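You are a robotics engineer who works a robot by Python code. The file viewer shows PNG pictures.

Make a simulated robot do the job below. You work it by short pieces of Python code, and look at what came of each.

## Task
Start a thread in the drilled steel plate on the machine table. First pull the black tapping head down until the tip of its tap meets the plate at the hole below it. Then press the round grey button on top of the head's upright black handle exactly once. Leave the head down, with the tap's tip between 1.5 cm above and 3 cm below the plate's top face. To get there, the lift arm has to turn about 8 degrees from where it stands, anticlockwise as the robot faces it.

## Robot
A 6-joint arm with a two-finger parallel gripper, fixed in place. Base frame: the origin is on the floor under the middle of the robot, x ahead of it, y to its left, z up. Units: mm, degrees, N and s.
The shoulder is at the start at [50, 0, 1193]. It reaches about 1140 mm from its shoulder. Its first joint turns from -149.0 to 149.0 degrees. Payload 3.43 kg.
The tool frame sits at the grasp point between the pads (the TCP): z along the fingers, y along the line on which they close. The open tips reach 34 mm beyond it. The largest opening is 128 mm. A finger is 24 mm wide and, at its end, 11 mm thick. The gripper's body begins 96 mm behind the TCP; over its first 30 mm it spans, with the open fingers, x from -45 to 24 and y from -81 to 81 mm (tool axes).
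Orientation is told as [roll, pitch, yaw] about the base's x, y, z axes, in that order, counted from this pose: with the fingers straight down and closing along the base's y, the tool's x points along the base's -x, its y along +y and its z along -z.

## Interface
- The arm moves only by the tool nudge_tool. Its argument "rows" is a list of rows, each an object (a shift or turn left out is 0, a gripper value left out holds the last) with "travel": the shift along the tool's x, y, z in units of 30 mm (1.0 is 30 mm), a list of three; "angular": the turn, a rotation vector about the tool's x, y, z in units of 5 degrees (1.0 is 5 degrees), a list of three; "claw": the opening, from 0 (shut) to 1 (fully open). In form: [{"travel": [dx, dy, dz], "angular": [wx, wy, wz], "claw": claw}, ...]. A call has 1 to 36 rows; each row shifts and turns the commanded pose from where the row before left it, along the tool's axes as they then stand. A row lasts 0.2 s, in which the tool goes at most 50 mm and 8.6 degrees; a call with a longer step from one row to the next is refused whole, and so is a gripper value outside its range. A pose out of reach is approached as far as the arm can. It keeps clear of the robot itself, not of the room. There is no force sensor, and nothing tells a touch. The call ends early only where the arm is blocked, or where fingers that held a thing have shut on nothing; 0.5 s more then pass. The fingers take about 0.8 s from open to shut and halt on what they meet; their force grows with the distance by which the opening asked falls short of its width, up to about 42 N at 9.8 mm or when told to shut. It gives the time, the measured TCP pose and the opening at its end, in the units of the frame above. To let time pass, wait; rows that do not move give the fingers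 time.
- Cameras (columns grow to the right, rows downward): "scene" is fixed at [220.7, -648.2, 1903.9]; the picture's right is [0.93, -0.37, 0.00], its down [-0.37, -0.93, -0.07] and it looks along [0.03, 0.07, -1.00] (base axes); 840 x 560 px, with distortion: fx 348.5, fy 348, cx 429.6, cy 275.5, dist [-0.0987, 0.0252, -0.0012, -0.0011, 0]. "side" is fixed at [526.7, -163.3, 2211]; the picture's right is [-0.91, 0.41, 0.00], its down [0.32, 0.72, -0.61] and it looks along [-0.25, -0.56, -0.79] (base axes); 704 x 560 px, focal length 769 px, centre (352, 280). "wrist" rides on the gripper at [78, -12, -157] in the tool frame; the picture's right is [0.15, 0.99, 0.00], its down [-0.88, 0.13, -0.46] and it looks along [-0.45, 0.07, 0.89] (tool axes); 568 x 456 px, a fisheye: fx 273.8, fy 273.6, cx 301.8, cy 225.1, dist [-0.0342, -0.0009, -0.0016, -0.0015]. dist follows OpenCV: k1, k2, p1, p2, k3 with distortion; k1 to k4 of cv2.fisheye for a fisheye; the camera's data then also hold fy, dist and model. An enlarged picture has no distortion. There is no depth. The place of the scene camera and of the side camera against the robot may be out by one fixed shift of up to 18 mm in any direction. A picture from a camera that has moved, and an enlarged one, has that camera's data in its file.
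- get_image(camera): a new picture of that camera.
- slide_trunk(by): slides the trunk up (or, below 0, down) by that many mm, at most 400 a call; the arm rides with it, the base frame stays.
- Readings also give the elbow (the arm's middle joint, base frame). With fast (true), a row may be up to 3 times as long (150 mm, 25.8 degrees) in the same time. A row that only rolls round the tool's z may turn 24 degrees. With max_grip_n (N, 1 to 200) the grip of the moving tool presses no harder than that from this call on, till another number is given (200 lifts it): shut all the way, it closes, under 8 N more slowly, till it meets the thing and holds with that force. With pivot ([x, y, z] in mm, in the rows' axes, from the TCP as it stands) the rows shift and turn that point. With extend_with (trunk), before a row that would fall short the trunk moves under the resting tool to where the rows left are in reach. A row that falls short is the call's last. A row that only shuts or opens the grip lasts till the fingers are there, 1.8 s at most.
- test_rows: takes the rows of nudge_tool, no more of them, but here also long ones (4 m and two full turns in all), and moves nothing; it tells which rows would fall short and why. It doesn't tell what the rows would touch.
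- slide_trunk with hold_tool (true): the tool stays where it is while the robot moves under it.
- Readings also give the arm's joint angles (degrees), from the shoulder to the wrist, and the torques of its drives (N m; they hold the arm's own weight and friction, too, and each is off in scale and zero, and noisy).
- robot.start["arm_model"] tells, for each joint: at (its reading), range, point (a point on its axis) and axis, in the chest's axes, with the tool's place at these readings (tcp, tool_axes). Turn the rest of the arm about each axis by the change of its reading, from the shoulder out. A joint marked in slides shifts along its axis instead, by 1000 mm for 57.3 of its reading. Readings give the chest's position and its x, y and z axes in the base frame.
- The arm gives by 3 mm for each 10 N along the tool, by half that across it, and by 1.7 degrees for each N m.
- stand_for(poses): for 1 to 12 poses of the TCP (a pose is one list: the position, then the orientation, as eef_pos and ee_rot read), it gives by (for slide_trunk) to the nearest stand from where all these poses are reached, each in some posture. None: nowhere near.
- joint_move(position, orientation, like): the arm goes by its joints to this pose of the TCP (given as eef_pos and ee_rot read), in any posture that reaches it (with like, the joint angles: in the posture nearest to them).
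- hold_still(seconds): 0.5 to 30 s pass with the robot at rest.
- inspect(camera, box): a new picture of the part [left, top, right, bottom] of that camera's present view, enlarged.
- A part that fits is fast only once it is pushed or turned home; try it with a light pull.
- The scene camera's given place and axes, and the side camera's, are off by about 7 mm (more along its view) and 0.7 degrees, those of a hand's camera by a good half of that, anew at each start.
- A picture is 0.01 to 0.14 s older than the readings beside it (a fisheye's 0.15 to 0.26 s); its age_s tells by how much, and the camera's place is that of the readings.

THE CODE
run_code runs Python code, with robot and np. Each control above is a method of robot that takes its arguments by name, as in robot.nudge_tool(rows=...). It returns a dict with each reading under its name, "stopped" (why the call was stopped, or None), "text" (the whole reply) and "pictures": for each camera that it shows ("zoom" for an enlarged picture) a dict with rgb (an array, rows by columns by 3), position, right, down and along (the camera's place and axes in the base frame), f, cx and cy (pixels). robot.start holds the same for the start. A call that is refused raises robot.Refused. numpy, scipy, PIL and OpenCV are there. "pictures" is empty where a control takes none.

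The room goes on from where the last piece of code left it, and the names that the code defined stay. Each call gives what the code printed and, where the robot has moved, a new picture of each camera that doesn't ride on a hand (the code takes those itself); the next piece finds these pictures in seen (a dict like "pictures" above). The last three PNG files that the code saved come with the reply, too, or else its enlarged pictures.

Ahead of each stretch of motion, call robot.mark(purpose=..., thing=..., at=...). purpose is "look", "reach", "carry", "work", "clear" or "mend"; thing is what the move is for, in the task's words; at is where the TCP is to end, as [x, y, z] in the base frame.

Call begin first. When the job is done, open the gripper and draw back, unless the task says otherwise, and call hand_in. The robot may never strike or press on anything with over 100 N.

Request:
begin()

```text
The code runs in /workdir/runs/start0.
time_s: 0.0
eef_pos: [801.5, -195.6, 1112.7]
ee_rot: [0.0, -0.1, 0.0]
width: 128.2
joint angles: [14.7, 102.2, 0.0, 15.7, 0.0, -102.2, -14.7]
joint torques: [1.28, 29.79, 2.54, 12.48, 0.15, 0.15, -0.23]
elbow: [707.6, -171.9, 1339.9]
trunk travel left (down, up): [-668.0, 42.0]
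chest position: [0.3, -0.5, 1191.8]
chest axes: [[1.0, 0.0, 0.0001], [0.0, 1.0, 0.0], [-0.0001, 0.0, 1.0]]
at 0 s; pictures: scene, side
```

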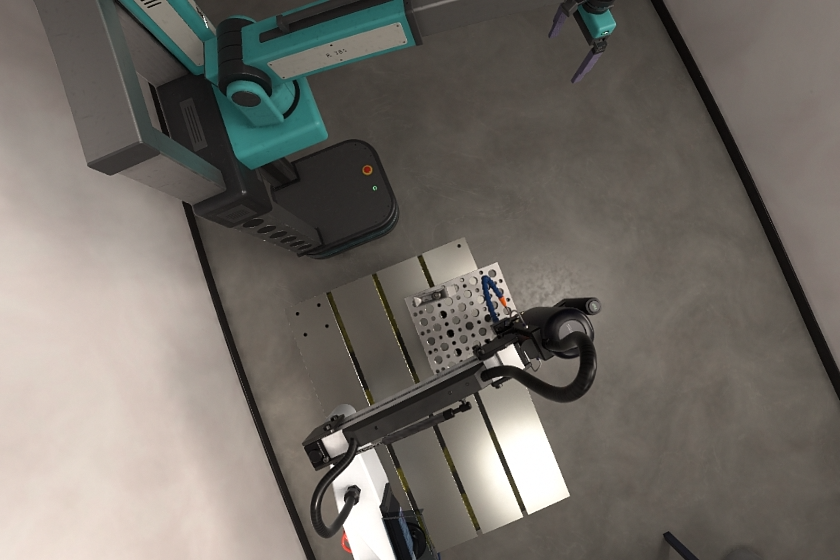

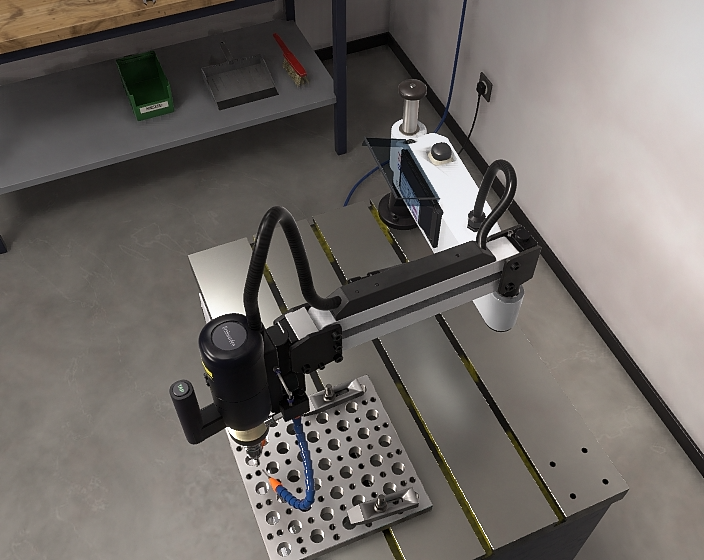

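```python
print(robot.start.keys())
print(robot.start['arm_model'])
print(robot.start['text'])
from PIL import Image
def save(p,n): Image.fromarray(p['rgb']).save(n)
z1=robot.inspect(camera='side',box=[150,290,350,520])['pictures']['zoom']; save(z1,'z1.png')
z2=robot.inspect(camera='scene',box=[450,250,630,410])['pictures']['zoom']; save(z2,'z2.png')
w=robot.get_image(camera='wrist')['pictures']['wrist']; save(w,'w.png')
for p in (z1,z2,w): print({k:v for k,v in p.items() if k!='rgb'},p['rgb'].shape)
```

```text
dict_keys(['stopped', 'text', 'time_s', 'eef_pos', 'ee_rot', 'width', 'joint angles', 'joint torques', 'elbow', 'trunk travel left (down, up)', 'chest position', 'chest axes', 'pictures', 'arm_model'])
{'at': [14.67, 102.17, 0.0, 15.7, 0.0, -102.17, -14.67], 'range': [[-147.0, 147.0], [38.0, 138.0], [0.0, 0.0], [0.0, 22.0], [-164.0, 164.0], [-115.0, 115.0], [-172.0, 172.0]], 'point': [[50.1, 0.0, -129.8], [50.1, 0.0, 0.2], [428.3, -99.0, 84.5], [706.4, -171.8, 146.5], [706.4, -171.8, 146.5], [800.9, -196.5, 167.5], [800.9, -196.5, 102.5]], 'axis': [[-0.0001, 0.0, -1.0], [-0.2532, -0.9674, 0.0], [0.0, 0.0, 0.0], [0.9457, -0.2475, 0.2108], [0.9457, -0.2475, 0.2108], [-0.2532, -0.9674, 0.0001], [0.0, -0.0001, -1.0]], 'slides': [False, False, False, True, False, False, False], 'tcp': [800.9, -196.5, -78.5], 'tool_axes': [[-1.0, 0.0, 0.0], [0.0, 1.0, -0.0001], [0.0, -0.0001, -1.0]]}
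time_s: 0.0
eef_pos: [801.5, -195.6, 1112.7]
ee_rot: [0.0, -0.1, 0.0]
width: 128.2
joint angles: [14.7, 102.2, 0.0, 15.7, 0.0, -102.2, -14.7]
joint torques: [1.28, 29.79, 2.54, 12.48, 0.15, 0.15, -0.23]
elbow: [707.6, -171.9, 1339.9]
trunk travel left (down, up): [-668.0, 42.0]
chest position: [0.3, -0.5, 1191.8]
chest axes: [[1.0, 0.0, 0.0001], [0.0, 1.0, 0.0], [-0.0001, 0.0, 1.0]]
{'position': array([ 526.7, -163.3, 2211. ]), 'right': array([-0.9143,  0.405 ,  0.    ]), 'down': array([ 0.3194,  0.7209, -0.615 ]), 'along': array([-0.2491, -0.5623, -0.7885]), 'f': 1873.1, 'cx': 600.3, 'cy': -24.3, 'age_s': 0.065} (560, 704, 3)
{'position': array([ 220.7, -648.2, 1903.9]), 'right': array([ 0.9275, -0.3738,  0.    ]), 'down': array([-0.3728, -0.925 , -0.0729]), 'along': array([ 0.0273,  0.0677, -0.9973]), 'f': 1171.3, 'cx': 31.5, 'cy': 88.1, 'age_s': 0.054} (564, 840, 3)
{'position': array([ 723.6, -208.3, 1271.8]), 'right': array([-1.474e-01,  9.890e-01, -2.000e-04]), 'down': array([0.8803, 0.1314, 0.4558]), 'along': array([ 0.4509,  0.067 , -0.8901]), 'f': 273.8, 'cx': 301.8, 'cy': 225.1, 'fy': 273.6, 'dist': array([-0.0342, -0.0009, -0.0016, -0.0015]), 'model': 'fisheye', 'age_s': 0.207} (456, 568, 3)
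at 0 s; pictures: z1.png, z2.png, w.png
```

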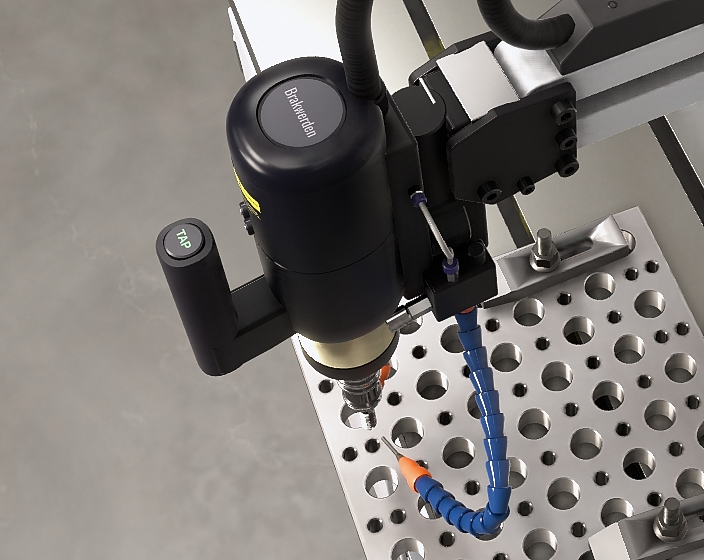

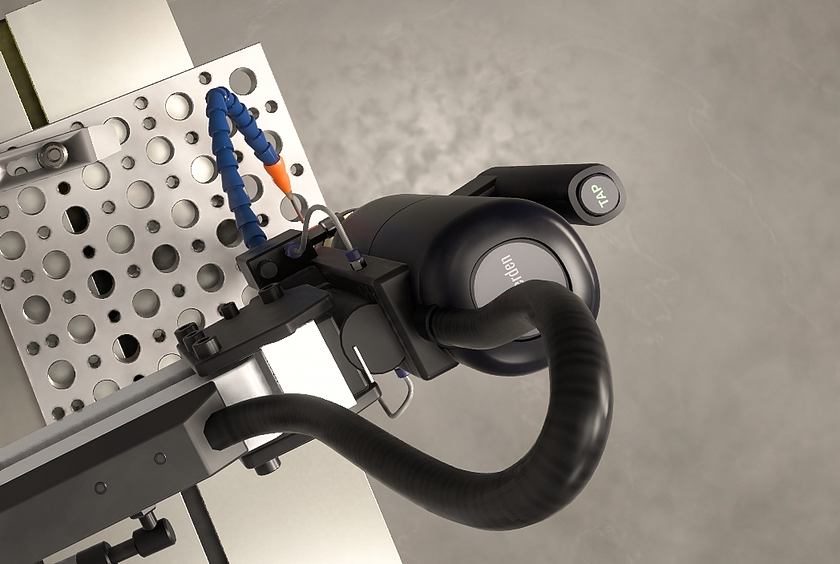

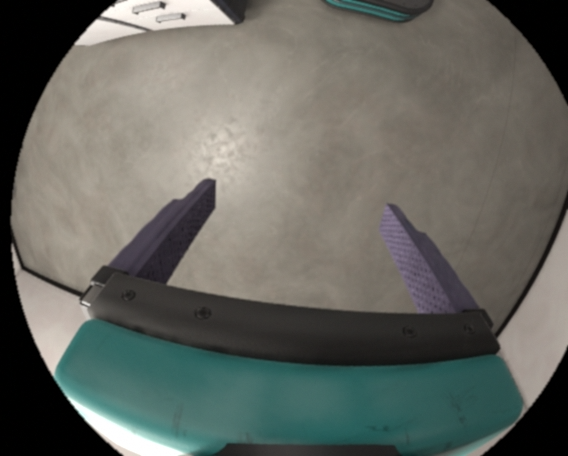

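```python
import cv2
def ray(p,uv):
    u,v=uv
    if p.get('model')=='fisheye':
        K=np.array([[p['f'],0,p['cx']],[0,p['fy'],p['cy']],[0,0,1.]])
        x,y=cv2.fisheye.undistortPoints(np.array([[[u,v]]],float),K,np.array(p['dist'],float)).ravel()
    elif 'dist' in p:
        K=np.array([[p['f'],0,p['cx']],[0,p['fy'],p['cy']],[0,0,1.]])
        x,y=cv2.undistortPoints(np.array([[[u,v]]],float),K,np.array(p['dist'],float)).ravel()
    else:
        x,y=(u-p['cx'])/p['f'],(v-p['cy'])/p['f']
    d=x*np.array(p['right'])+y*np.array(p['down'])+np.array(p['along'])
    return np.array(p['position'],float),d/np.linalg.norm(d)
def tri(*obs):
    A=np.zeros((3,3));b=np.zeros(3);R=[]
    for p,uv in obs:
        o,d=ray(p,uv);M=np.eye(3)-np.outer(d,d);A+=M;b+=M@o;R.append((o,M))
    X=np.linalg.solve(A,b)
    return X.round(1),[round(float(np.linalg.norm(M@(X-o))),1) for o,M in R]
def proj(p,X):
    q=np.array(X,float)-p['position'];c=np.array([q@p['right'],q@p['down'],q@p['along']])
    if 'dist' in p:
        K=np.array([[p['f'],0,p['cx']],[0,p['fy'],p['cy']],[0,0,1.]])
        if p.get('model')=='fisheye':
            return cv2.fisheye.projectPoints(c.reshape(1,1,3),np.zeros(3),np.zeros(3),K,np.array(p['dist'],float))[0].ravel()
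        return cv2.projectPoints(c.reshape(1,1,3),np.zeros(3),np.zeros(3),K,np.array(p['dist'],float))[0].ravel()
    return np.array([p['cx']+p['f']*c[0]/c[2],p['cy']+p['f']*c[1]/c[2]])
def onz(p,uv,z):
    o,d=ray(p,uv);return (o+d*(z-o[2])/d[2]).round(1)
print('button',tri((z1,(184,240)),(z2,(599,195))))
print('head top',tri((z1,(301,113)),(z2,(521,290))))
print('clamp stud',tri((z1,(673,503)),(z2,(55,155))))
print('orange tip',tri((z1,(402,459)),(z2,(288,191))))
a=robot.inspect(camera='side',box=[160,365,280,465])['pictures']['zoom']; save(a,'a.png')
b=robot.inspect(camera='side',box=[270,140,570,380])['pictures']['zoom']; save(b,'b.png')
c=robot.inspect(camera='scene',box=[280,300,580,500])['pictures']['zoom']; save(c,'c.png')
```

```text
button (array([ 524.3, -784.7, 1219.7]), [2.3, 2.3])
head top (array([ 437.3, -801.6, 1282.7]), [1.2, 1.2])
clamp stud (array([ 250. , -642.8,  862.5]), [4.4, 4.4])
orange tip (array([ 425.4, -748. ,  882.8]), [4.4, 4.4])
at 0 s; pictures: a.png, b.png, c.png
```

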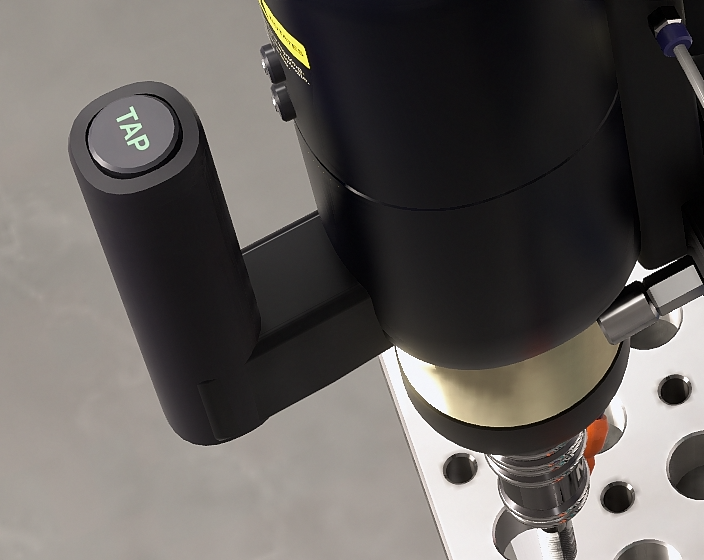

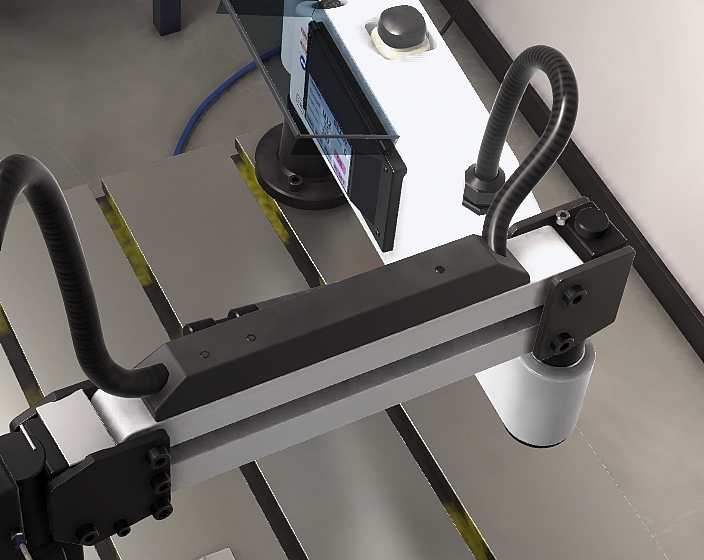

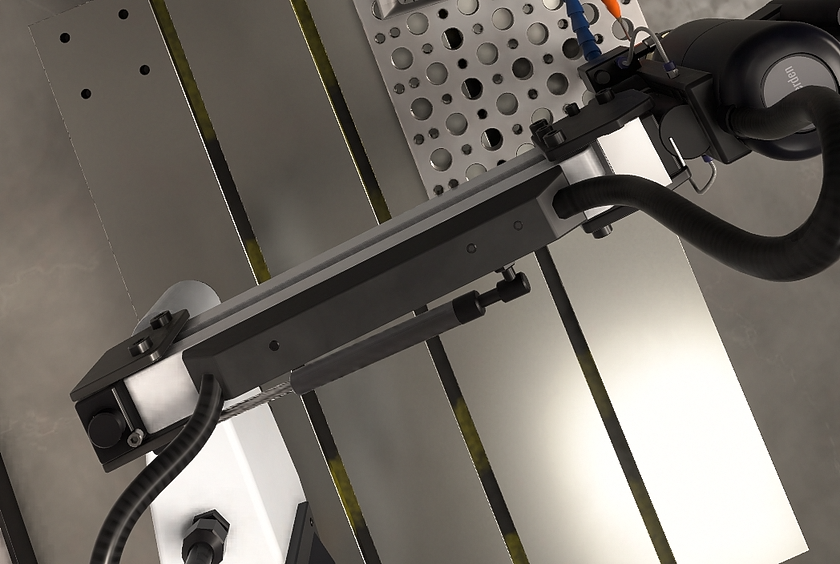

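```python
print('rear knob',tri((b,(591,221)),(c,(105,428))))
print('cover screw rear',tri((b,(439,269)),(c,(274,345))))
print('cover screw f1',tri((b,(251,338)),(c,(472,248))))
print('cover screw f2',tri((b,(205,355)),(c,(518,226))))
print('rear upper bolt',tri((b,(577,297)),(c,(139,345))))
print('rear lower bolt',tri((b,(563,345)),(c,(160,319))))
print('front upper bolt',tri((b,(160,460)),(c,(553,138))))
print('front lower bolt',tri((b,(163,510)),(c,(541,125))))
d=robot.inspect(camera='side',box=[215,400,335,500])['pictures']['zoom']; save(d,'d.png')
e=robot.inspect(camera='side',box=[210,360,460,560])['pictures']['zoom']; save(e,'e.png')
f=robot.inspect(camera='scene',box=[390,250,560,380])['pictures']['zoom']; save(f,'f.png')
```

```text
rear knob (array([-107.2, -853.2, 1202.7]), [3.0, 3.0])
cover screw rear (array([  37.5, -835.1, 1235.8]), [1.5, 1.5])
cover screw f1 (array([ 192.8, -819.8, 1255.5]), [0.6, 0.6])
cover screw f2 (array([ 228. , -817.1, 1258.7]), [0.6, 0.6])
rear upper bolt (array([ -76.2, -813.8, 1172. ]), [2.3, 2.3])
rear lower bolt (array([ -76.1, -814.1, 1113. ]), [2.9, 2.9])
front upper bolt (array([ 277.2, -779.3, 1214.8]), [0.8, 0.8])
front lower bolt (array([ 276.9, -777.2, 1155.4]), [0.7, 0.7])
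at 0 s; pictures: d.png, e.png, f.png
```

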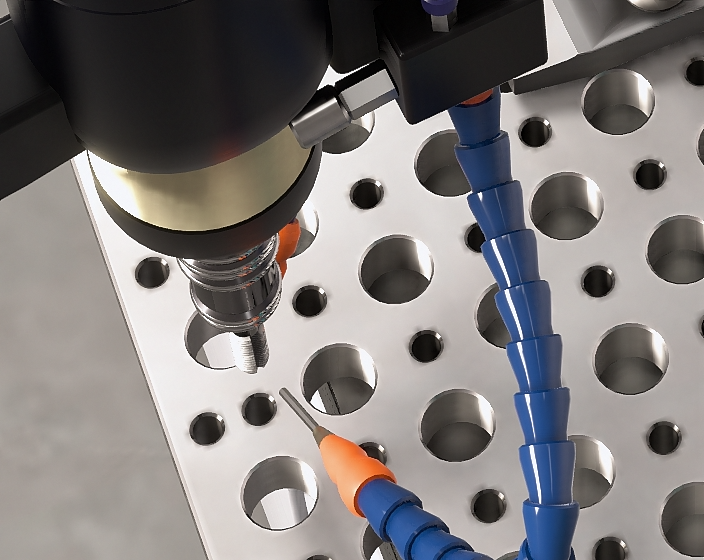

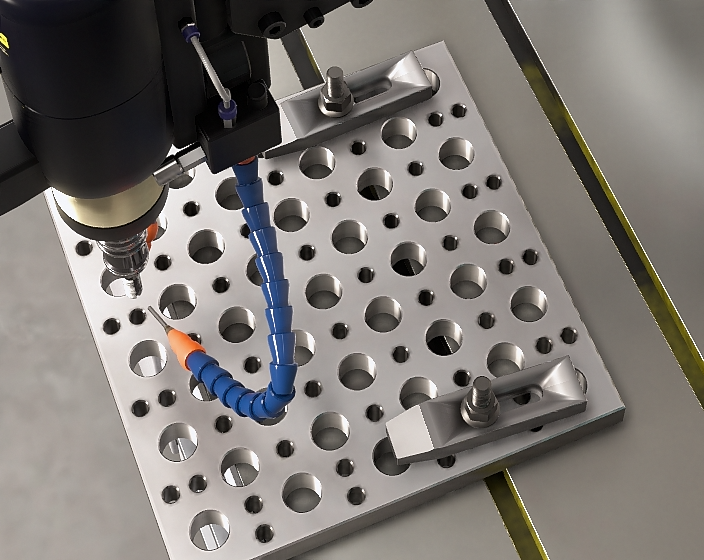

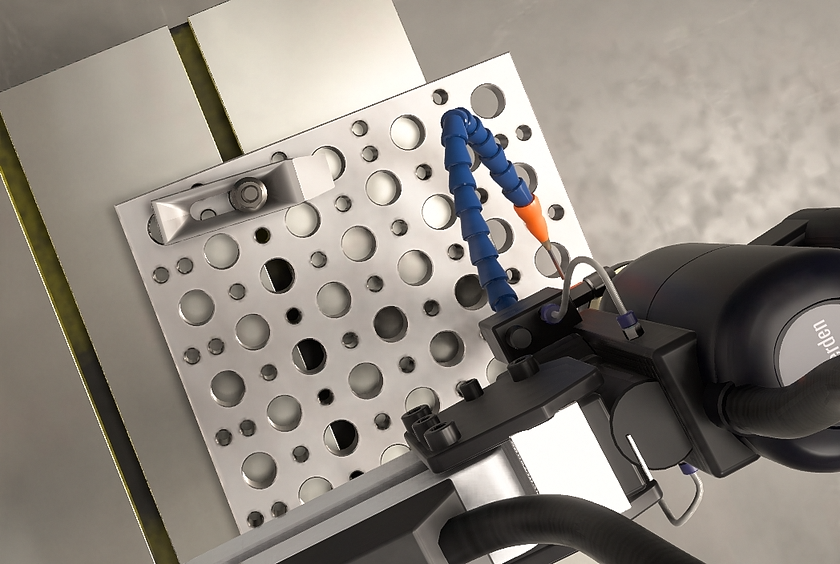

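```python
pairs=[((624,406),(115,206)),((209,529),(487,100)),((302,492),(407,132)),((443,336),(277,274)),((408,259),(309,356)),((374,184),(341,437)),((528,303),(196,307)),((491,226),(227,388)),((456,153),(259,470)),((357,371),(358,243)),((322,292),(390,323))]
for u,v in pairs: print(tri((e,u),(f,v)))
# tap axis
o,dd=ray(d,(252,371))
for z in range(820,900,10): print(z,onz(d,(252,369),z))
for uv in [(310,300),(366,193),(152,272),(259,408),(207,428)]: print(uv,onz(d,uv,808))
for z in (1282,1200,1100,1000,950,900,860,808): print(z,proj(d,[437.3,-801.6,z]))
# handle
for z in (1220,1200,1150,1120,1100,1080): print(z,proj(a,[524.3,-784.7,z]))
for uv in [(70,140),(200,130),(130,82),(140,193),(88,135),(180,128),(133,130)]: print(uv,onz(a,uv,1218))
```

```text
(array([ 154.8, -613.1,  794.7]), [5.5, 5.5])
(array([ 442.6, -644.7,  804.3]), [6.1, 6.1])
(array([ 378.1, -644.1,  801.3]), [5.6, 5.6])
(array([ 248. , -705.4,  801.3]), [5.4, 5.4])
(array([ 246.5, -770.4,  795.7]), [4.5, 4.5])
(array([ 245.6, -834.1,  795.8]), [4.0, 4.0])
(array([ 182.8, -705.4,  797.1]), [5.2, 5.2])
(array([ 181.4, -769.4,  796.3]), [4.8, 4.8])
(array([ 180.1, -833.8,  794.1]), [4.0, 4.0])
(array([ 312.3, -706.7,  800. ]), [5.1, 5.1])
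(array([ 311.9, -770.5,  797.8]), [5.0, 5.0])
820 [ 438.9 -813.5  820. ]
830 [ 439.5 -808.8  830. ]
840 [ 440.1 -804.2  840. ]
850 [ 440.7 -799.5  850. ]
860 [ 441.4 -794.8  860. ]
870 [ 442.  -790.1  870. ]
880 [ 442.6 -785.5  880. ]
890 [ 443.3 -780.8  890. ]
(310, 300) [ 410.8 -835.3  808. ]
(366, 193) [ 378.4 -866.   808. ]
(152, 272) [ 458.1 -867.9  808. ]
(259, 408) [ 440.7 -804.5  808. ]
(207, 428) [ 459.5 -804.9  808. ]
1282 [  99.40995585 -352.37165166]
1200 [ 136.92976773 -185.54116265]
1100 [177.46272808  -5.31281776]
1000 [213.21143322 153.64250907]
950 [229.54880764 226.28605464]
900 [244.97573351 294.88132358]
860 [256.7117794  347.06522794]
808 [271.22457218 411.5958371 ]
1220 [141.30210807 136.00372341]
1200 [154.36006777 173.7806451 ]
1150 [185.48649349 263.82997696]
1120 [203.18894774 315.04350824]
1100 [214.6110844  348.08796326]
1080 [225.74311567 380.29313798]
(70, 140) [ 541.8 -792.4 1218. ]
(200, 130) [ 509.6 -781.4 1218. ]
(130, 82) [ 522.4 -803.  1218. ]
(140, 193) [ 529.4 -769.6 1218. ]
(88, 135) [ 537.  -791.9 1218. ]
(180, 128) [ 514.3 -784.1 1218. ]
(133, 130) [ 525.8 -788.6 1218. ]
at 0 s; pictures: none, as the robot has not moved
```

```python
g=robot.inspect(camera='side',box=[190,355,240,405])['pictures']['zoom']; save(g,'g.png')
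h=robot.inspect(camera='side',box=[235,445,285,485])['pictures']['zoom']; save(h,'h.png')
i_=robot.inspect(camera='scene',box=[520,0,650,95])['pictures']['zoom']; save(i_,'i.png')
from scipy.spatial.transform import Rotation as Rot, Slerp
R0=np.diag([-1.,1,-1])
def Rof(rpy): return Rot.from_euler('xyz',rpy,degrees=True).as_matrix()@R0
def rpy(R): return Rot.from_matrix(R@R0.T).as_euler('xyz',degrees=True)
def Rdir(phi,th):
    phi,th=np.radians([phi,th])
    z=np.array([np.cos(th)*np.cos(phi),np.cos(th)*np.sin(phi),-np.sin(th)])
    x=np.array([-np.sin(th)*np.cos(phi),-np.sin(th)*np.sin(phi),-np.cos(th)])
    return np.column_stack([x,np.cross(z,x),z])
for th,P in [(0,[524,-775,1155]),(25,[524,-775,1160]),(25,[524,-775,1105]),(60,[524,-770,1230]),(70,[524,-775,1230]),(90,[524,-785,1200])]:
    r=robot.stand_for(poses=[P+list(rpy(Rdir(-84,th)))]); print(th,rpy(Rdir(-84,th)).round(1),r['text'])
```

```text
solution.py:74: UserWarning: Gimbal lock detected. Setting third angle to zero since it is not possible to uniquely determine all angles.
0 [-84. -90.   0.] by: 0.0
25 [  0. -65. -84.] by: 0.0
25 [  0. -65. -84.] by: 0.0
60 [  0. -30. -84.] by: 0.0
70 [  0. -20. -84.] by: None
90 [  0.   0. -84.] by: None
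at 0 s; pictures: scene, side, g.png, h.png, i.png
```

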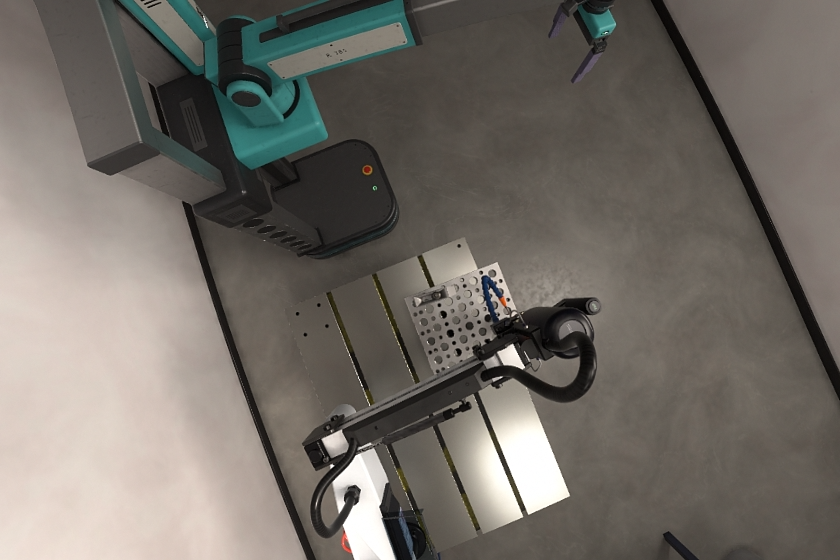

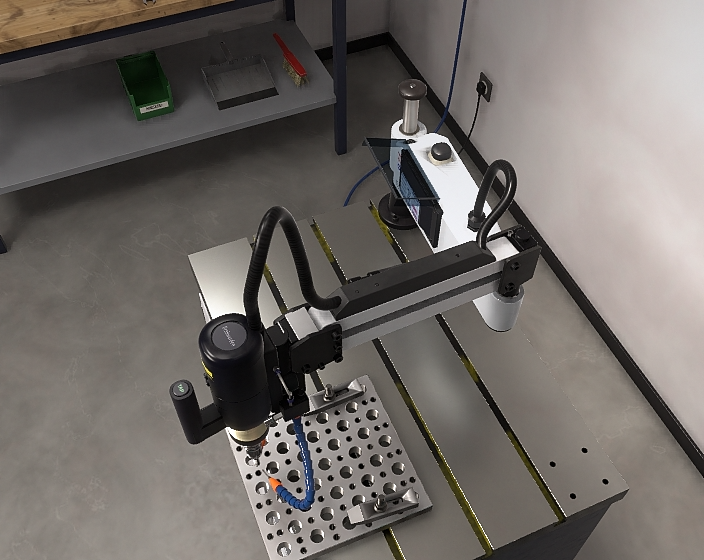

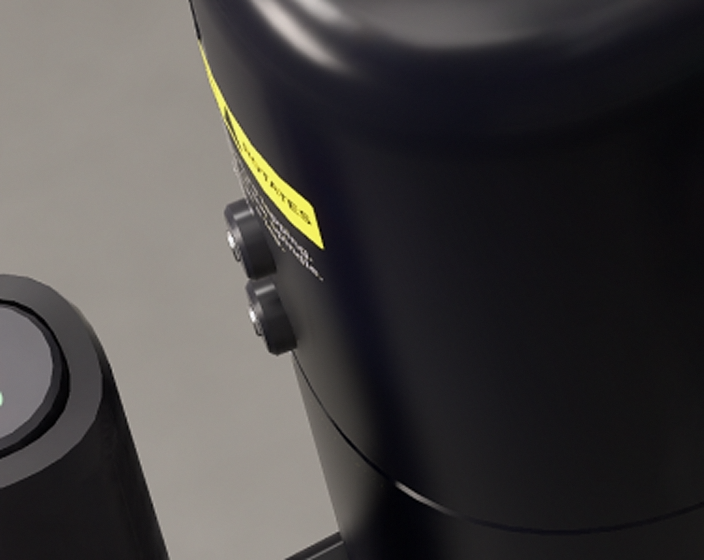

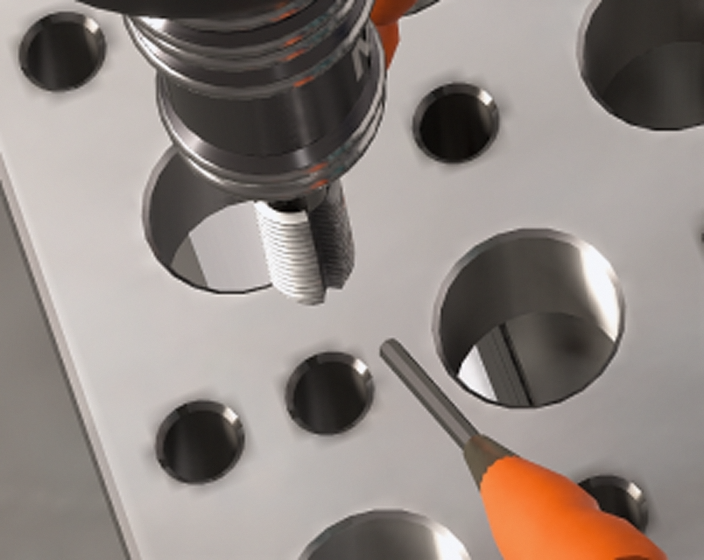

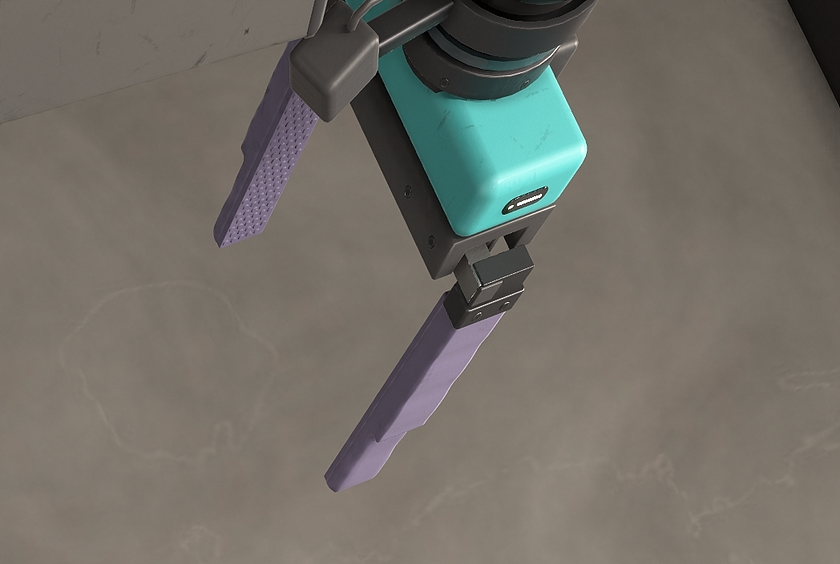

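```python
def closest_z(p,uv,xy):
    o,dd=ray(p,uv);t=((np.array(xy)-o[:2])@dd[:2])/(dd[:2]@dd[:2]);X=o+t*dd;return X.round(1)
for zp in (800,808,815):
    H=onz(h,(329,393),zp);print('hole',H,'tip',closest_z(h,(311,272),H[:2]))
# head top disc, silhouettes
print('disc',onz(z1,(301,113),1283),'scene disc',onz(z2,(521,290),1283))
def linedist(p,uv,xy):
    o,dd=ray(p,uv);n=np.array([-dd[1],dd[0]]);n/=np.linalg.norm(n);return round(float(n@(o[:2]-np.array(xy))),1)
print('head sil',linedist(a,(305,170),(439,-803)),linedist(a,(628,200),(439,-803)))
print('handle sil',linedist(a,(110,280),(525,-787)),linedist(a,(228,215),(525,-787)))
print('scene head sil',linedist(z2,(430,197),(439,-803)),'handle',linedist(z2,(550,165),(525,-787)))
for uv in [(235,240),(256,318)]: print('stud',closest_z(g,uv,(490,-796)))
for uv in [(243,250),(318,212),(250,360),(365,288),(390,347),(268,415)]: print(uv,[onz(a,uv,z) for z in (1120,1085)])
print('finger tips',onz(i_,(240,240),1078.7),onz(i_,(348,474),1078.7))
def pose(r): return np.array(r['eef_pos'],float),Rof(r['ee_rot'])
def mkrows(P0,Ra,Ps,Rs,claws=None):
    rows=[];p,R=P0,Ra
    for k,(q,S) in enumerate(zip(Ps,Rs)):
        row={'travel':[float(v) for v in R.T@(q-p)/30],'angular':[float(v) for v in Rot.from_matrix(R.T@S).as_rotvec(degrees=True)/5]}
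        if claws is not None and claws[k] is not None: row['claw']=float(claws[k])
        rows.append(row);p,R=q,S
    return rows
def ease(n):
    v=np.minimum(1,np.minimum(np.arange(n)+.7,n-np.arange(n)-.3)/2.5);return np.cumsum(v)/v.sum()
def slerp(Ra,Rb,s): return Slerp([0,1],Rot.from_matrix([Ra,Rb]))(np.clip(s,0,1)).as_matrix()
P0,Ra=pose(robot.start)
Rg=Rdir(-84,25);Hc=np.array([525,-787,1155.])
Pp=Hc-Rg[:,2]*110;print(Pp)
s=ease(18)
rows=mkrows(P0,Ra,[P0+(Pp-P0)*t for t in s],slerp(Ra,Rg,s),[1+(0.42-1)*t for t in s])
print(robot.test_rows(rows=rows)['text'])
```

```text
hole [ 440.4 -807.8  800. ] tip [ 439.2 -807.6  838.7]
hole [ 440.9 -804.2  808. ] tip [ 439.6 -804.   846.4]
hole [ 441.3 -801.   815. ] tip [ 440.1 -800.8  853.2]
disc [ 438.1 -802.5 1283. ] scene disc [ 436.3 -800.7 1283. ]
head sil 46.0 -42.1
handle sil 19.6 -15.6
scene head sil 46.8 handle 20.7
stud [ 487.8 -795.9 1214.7]
stud [ 488.  -795.9 1194.3]
(243, 250) [array([ 508. , -799.9, 1120. ]), array([ 507.4, -820.3, 1085. ])]
(318, 212) [array([ 484.9, -802.9, 1120. ]), array([ 483.5, -823.4, 1085. ])]
(250, 360) [array([ 516.4, -766. , 1120. ]), array([ 516. , -785.3, 1085. ])]
(365, 288) [array([ 480.1, -774.4, 1120. ]), array([ 478.6, -794. , 1085. ])]
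(390, 347) [array([ 479.4, -754. , 1120. ]), array([ 477.9, -772.9, 1085. ])]
(268, 415) [array([ 516.8, -747.8, 1120. ]), array([ 516.5, -766.6, 1085. ])]
finger tips [ 784.1 -127.8 1078.7] [ 784.7 -261.5 1078.7]
[ 514.57915438 -687.8522768  1201.48800879]
every row is in reach
at 0 s; pictures: scene, side
```

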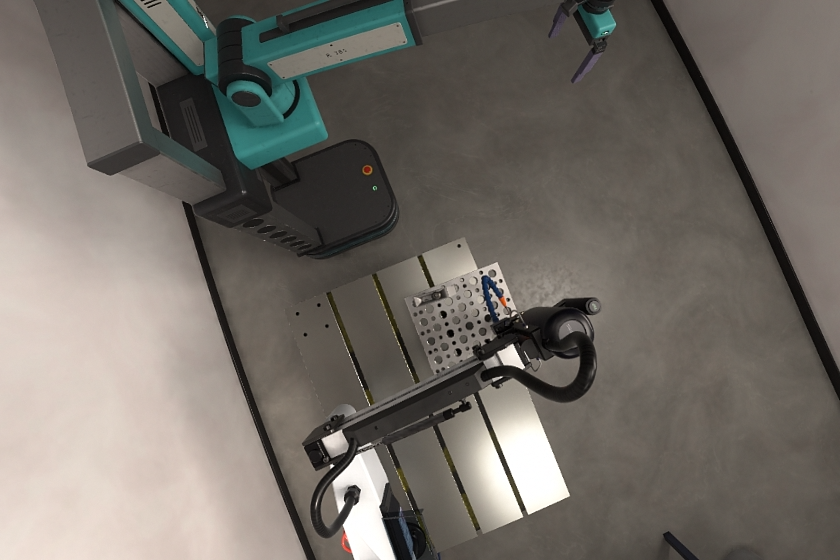

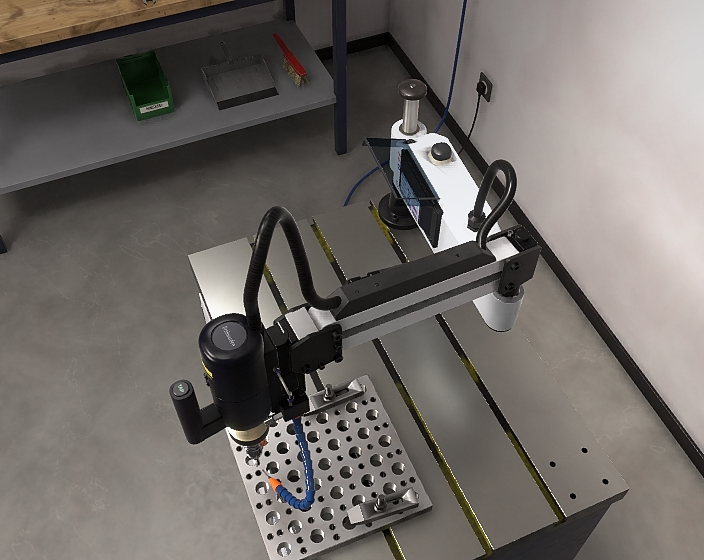

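```python
Rg=Rdir(-80,25);Hc=np.array([535,-787,1155.])
Pp=Hc-Rg[:,2]*122
s=ease(19)
C=Pp-Rg[:,2]*np.array([1,1,0])*170+np.array([70,0,0])
Ps=[(1-t)**2*P0+2*t*(1-t)*(0.5*C+0.5*np.array([620,-430,1190.]))+t*t*Pp for t in s]
rows=mkrows(P0,Ra,Ps,slerp(Ra,Rg,s),[1+(0.39-1)*t for t in s])
print(max(np.linalg.norm(r['travel'])*30 for r in rows),max(np.linalg.norm(r['angular'])*5 for r in rows))
t=robot.test_rows(rows=rows)['text'];print(t)
if t.startswith('every'):
    robot.mark(purpose='reach',thing="tapping head's upright black handle",at=[float(v) for v in Pp])
    r=robot.nudge_tool(rows=rows);print(r['text'])
    Pc,Rc=Pp.copy(),Rg.copy()
    w1=robot.get_image(camera='wrist')['pictures']['wrist']; save(w1,'w1.png')
    s1=robot.inspect(camera='scene',box=[480,190,660,360])['pictures']['zoom']; save(s1,'s1.png')
    d1=robot.inspect(camera='side',box=[130,350,330,540])['pictures']['zoom']; save(d1,'d1.png')
```

```text
41.30723684018253 5.877860826515081
every row is in reach
time_s: 4.5
eef_pos: [516.3, -677.8, 1208.5]
ee_rot: [0.0, -64.9, -79.7]
width: 51.6
joint angles: [47.1, 100.8, 0.0, 6.8, -41.0, -47.9, 45.3]
joint torques: [0.35, 25.77, 2.01, 11.29, -0.32, 0.83, -0.14]
elbow: [411.5, -387.9, 1294.3]
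joints allow a turn about the tool's z of: [120.0, -210.0]
trunk travel left (down, up): [-668.0, 42.0]
chest position: [0.3, -0.5, 1191.8]
chest axes: [[1.0, 0.0, 0.0001], [0.0, 1.0, 0.0], [-0.0001, 0.0, 1.0]]
at 4 s; pictures: scene, side, w1.png, s1.png, d1.png
```

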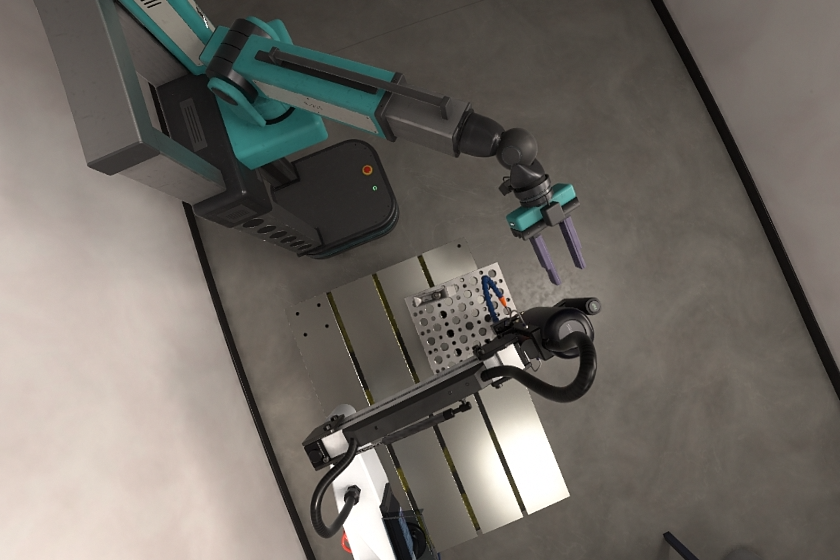

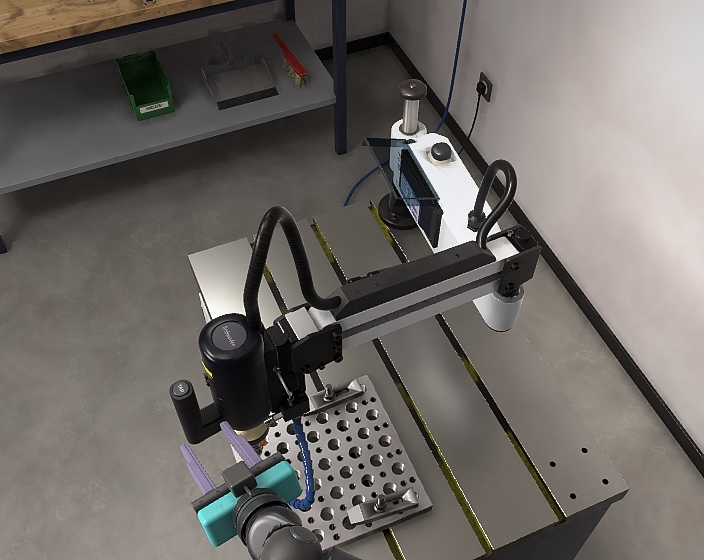

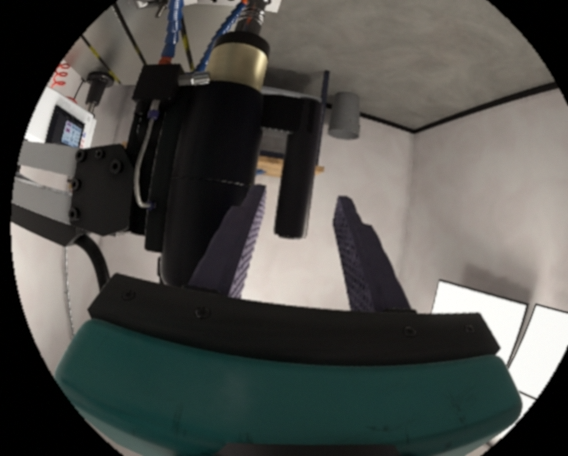

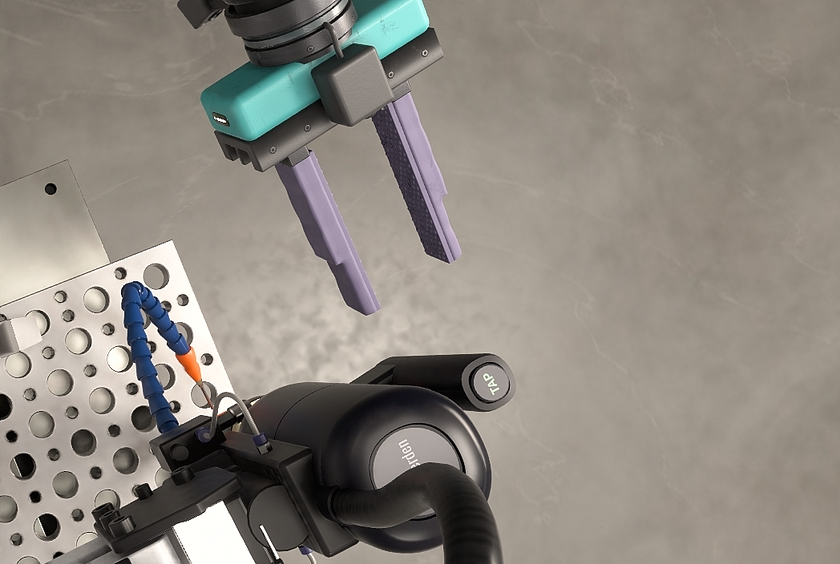

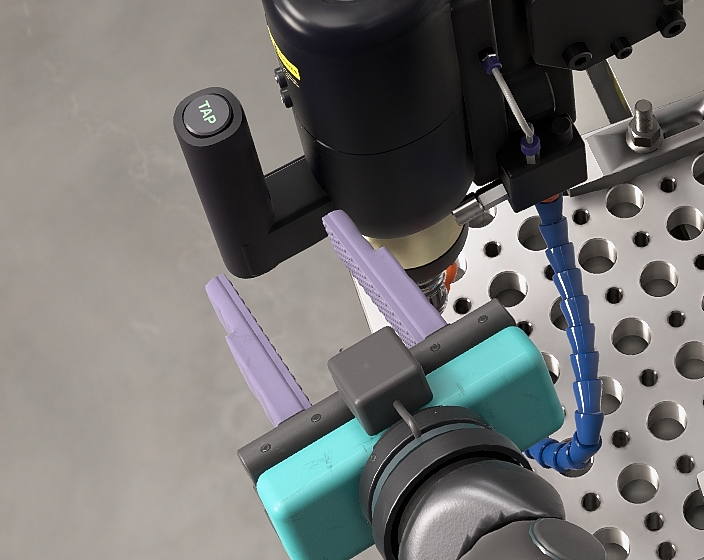

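```python
Pm,Rm=pose(r)
s2=robot.inspect(camera='scene',box=[525,240,625,325])['pictures']['zoom']
d2=robot.inspect(camera='side',box=[155,370,275,490])['pictures']['zoom']
w2=robot.inspect(camera='wrist',box=[200,80,400,260])['pictures']['zoom']
def overlay(p,pts,name,gamma=1.0,col=(255,0,0)):
    im=(255*(p['rgb']/255.)**gamma).astype(np.uint8).copy()
    for X in pts:
        u=proj(p,X);cv2.circle(im,(int(round(u[0])),int(round(u[1]))),2,col,-1)
    Image.fromarray(im).save(name)
tips=[Pm+Rm@np.array([x,y*r['width']/2,34]) for y in (-1,1) for x in (-12,12)]
for X in tips: print(X.round(1),proj(s2,X).round(),proj(d2,X).round(),proj(w2,X).round())
overlay(s2,tips,'s2.png',.8);overlay(d2,tips,'d2.png',.8);overlay(w2,tips,'w2.png',.6)
print({k:v for k,v in w2.items() if k!='rgb'})
```

```text
[ 497.3 -717.7 1204.9] [364. 273.] [353. 257.] [203. 414.]
[ 495.5 -707.7 1183.2] [320. 250.] [378. 313.] [210. 342.]
[ 548.1 -708.5 1204.9] [501. 185.] [203. 343.] [362. 435.]
[ 546.3 -698.5 1183.2] [452. 165.] [230. 399.] [378. 365.]
{'position': array([ 474.5, -509.3, 1205.3]), 'right': array([ 0.9623,  0.2381, -0.1321]), 'down': array([0.1208, 0.0612, 0.9908]), 'along': array([ 0.244 , -0.9693,  0.0302]), 'f': 653.9, 'cx': 289.7, 'cy': 446.3, 'age_s': 0.192}
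at 4 s; pictures: s2.png, d2.png, w2.png
```

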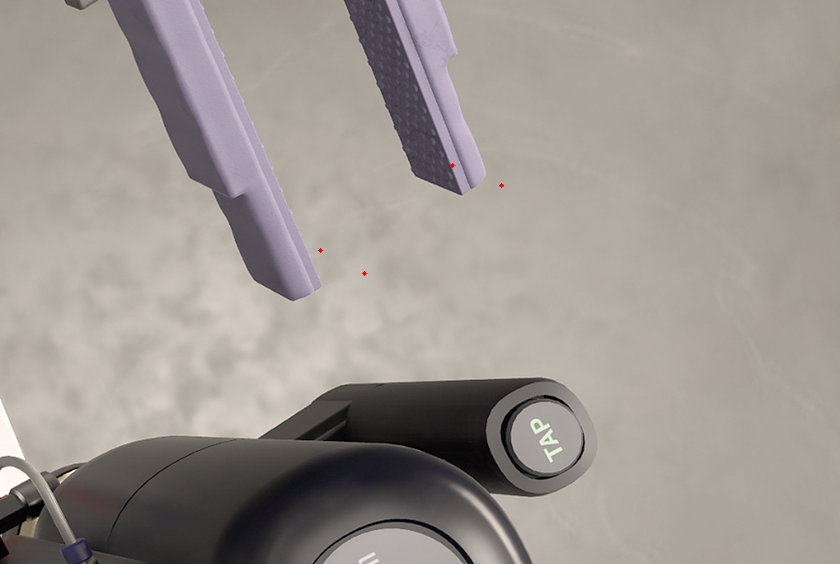

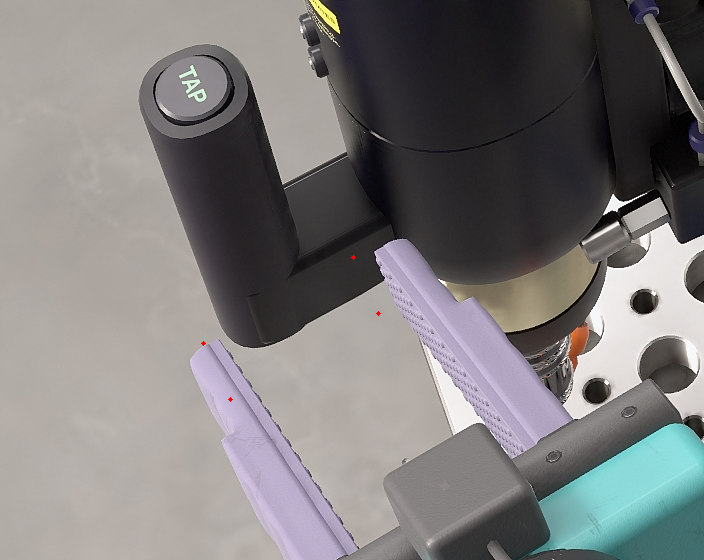

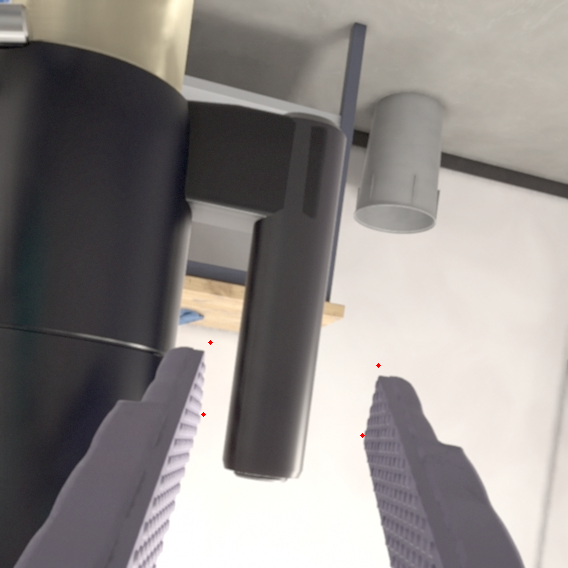

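```python
A1=tri((s2,(321,287)),(d2,(376,250)));A2=tri((s2,(462,194)),(d2,(219,339)));print(A1,A2)
T1=Pm+Rm@np.array([-9.5,-27,34]);T2=Pm+Rm@np.array([-9.5,27,34]);print(T1,T2)
off=(T1+T2-A1[0]-A2[0])/2;print('off',off)
B=tri((s2,(546,437)),(d2,(193,85)));print('button',B,B[0]+off)
Bt=B[0]+off
print('wrist proj button',proj(w2,Bt), 'seen approx (264,476)')
for x in (-9.5,9.5):
    for y in (-27,27): print(x,y,proj(w2,Pm+Rm@np.array([x,y,34])).round(1))
# intersect wrist rays with the vertical plane through the handle
n=np.array([np.cos(np.radians(-80)),np.sin(np.radians(-80)),0]);l=np.array([-n[1],n[0],0])
def onplane(p,uv,X0,dn=0):
    o,dd=ray(p,uv);X=o+dd*(((X0+n*dn)-o)@n)/(dd@n);return round(float((X-X0)@l),1),round(float(X[2]),1)
for nm,uv,dn in [('btn',(264,478),-8),('hL top',(224,462),0),('hR top',(303,470),0),('hL mid',(241,330),0),('hR mid',(321,335),0),('hL low',(255,228),0),('hR low',(333,235),0),('head',(178,320),0),('head low',(190,215),0),('bracket top near',(230,207),-14),('bracket bottom near',(230,104),-14)]:
    print(nm,onplane(w2,uv,Bt,dn))
for nm,uv in [('in',(204,350)),('out',(170,350))]: print(nm,onplane(w2,uv,Pm+Rm@np.array([9.5,0,34])))
for nm,uv in [('in',(186,403)),('out',(143,400)),('step',(118,401))]: print(nm,onplane(w2,uv,Pm+Rm@np.array([12,0,0])))
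for uv in [(485,432),(597,440),(540,379),(540,495),(508,437),(585,437)]: print(onz(s2,uv,1216)+off)
print('TCP rel',(Pm-Bt)@l,(Pm-Bt)@n)
```

```text
(array([ 488.1, -719.2, 1197.2]), [2.6, 2.6]) (array([ 541.4, -708.9, 1198.1]), [2.9, 2.9])
[ 495.96086009 -716.88578286 1202.68012322] [ 549.09065214 -707.23046324 1202.68012322]
off [7.77575611 1.99187695 5.03012322]
button (array([ 524.2, -784.3, 1221.2]), [2.4, 2.4]) [ 531.97575611 -782.30812305 1226.23012322]
wrist proj button [260.52865244 471.99059139] seen approx (264,476)
-9.5 -27 [199.6 406. ]
-9.5 27 [367.5 428.6]
9.5 -27 [204.9 349. ]
9.5 27 [379.9 373.5]
btn (1.5, 1227.9)
hL top (-15.9, 1224.0)
hR top (18.0, 1223.1)
hL mid (-16.0, 1167.7)
hR mid (17.9, 1164.9)
hL low (-15.7, 1124.5)
hR low (17.3, 1122.4)
head (-42.7, 1167.3)
head low (-43.2, 1123.3)
bracket top near (-26.3, 1121.9)
bracket bottom near (-31.5, 1082.0)
in (-27.2, 1185.8)
out (-37.3, 1187.3)
in (-27.4, 1202.9)
out (-38.2, 1203.6)
step (-44.4, 1204.7)
[ 515.47575611 -773.20812305 1221.03012322]
[ 546.37575611 -788.30812305 1221.03012322]
[ 537.77575611 -764.70812305 1221.03012322]
[ 523.37575611 -797.10812305 1221.03012322]
[ 521.37575611 -777.20812305 1221.03012322]
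[ 543.37575611 -786.00812305 1221.03012322]
TCP rel 2.710038966937316 -105.64247631707983
at 4 s; pictures: none, as the robot has not moved
```

```python
Hc=np.array([533,-782.2,1160.])
Pg=Hc-Rg[:,2]*12
s=ease(7)
rows=mkrows(Pm,Rm,[Pm+(Pg-Pm)*t for t in s],slerp(Rm,Rg,s),[0.355]*7)
robot.mark(purpose='reach',thing="tapping head's upright black handle",at=[float(v) for v in Pg])
r=robot.nudge_tool(rows=rows);print(r['text'],Pg)
s3=robot.inspect(camera='scene',box=[525,250,625,335])['pictures']['zoom']
d3=robot.inspect(camera='side',box=[155,370,275,490])['pictures']['zoom']
w3=robot.inspect(camera='wrist',box=[170,80,430,320])['pictures']['zoom']
overlay(s3,[],'s3.png',.8);overlay(d3,[],'d3.png',.8);overlay(w3,[Hc,Bt],'w3.png',.6)
```

```text
time_s: 6.2
eef_pos: [531.1, -774.9, 1165.9]
ee_rot: [0.1, -64.8, -80.1]
width: 45.6
joint angles: [51.3, 96.2, 0.0, 11.2, -40.7, -42.1, 45.7]
joint torques: [0.36, 28.79, 1.43, 6.8, -0.29, 0.88, -0.21]
elbow: [431.3, -475.6, 1261.0]
joints allow a turn about the tool's z of: [120.0, -220.0]
trunk travel left (down, up): [-668.0, 42.0]
chest position: [0.3, -0.6, 1191.8]
chest axes: [[1.0, 0.0, 0.0001], [0.0, 1.0, 0.0], [-0.0001, 0.0, 1.0]] [ 531.11145565 -771.48953278 1165.07141914]
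at 6 s; pictures: scene, side, s3.png, d3.png, w3.png
```

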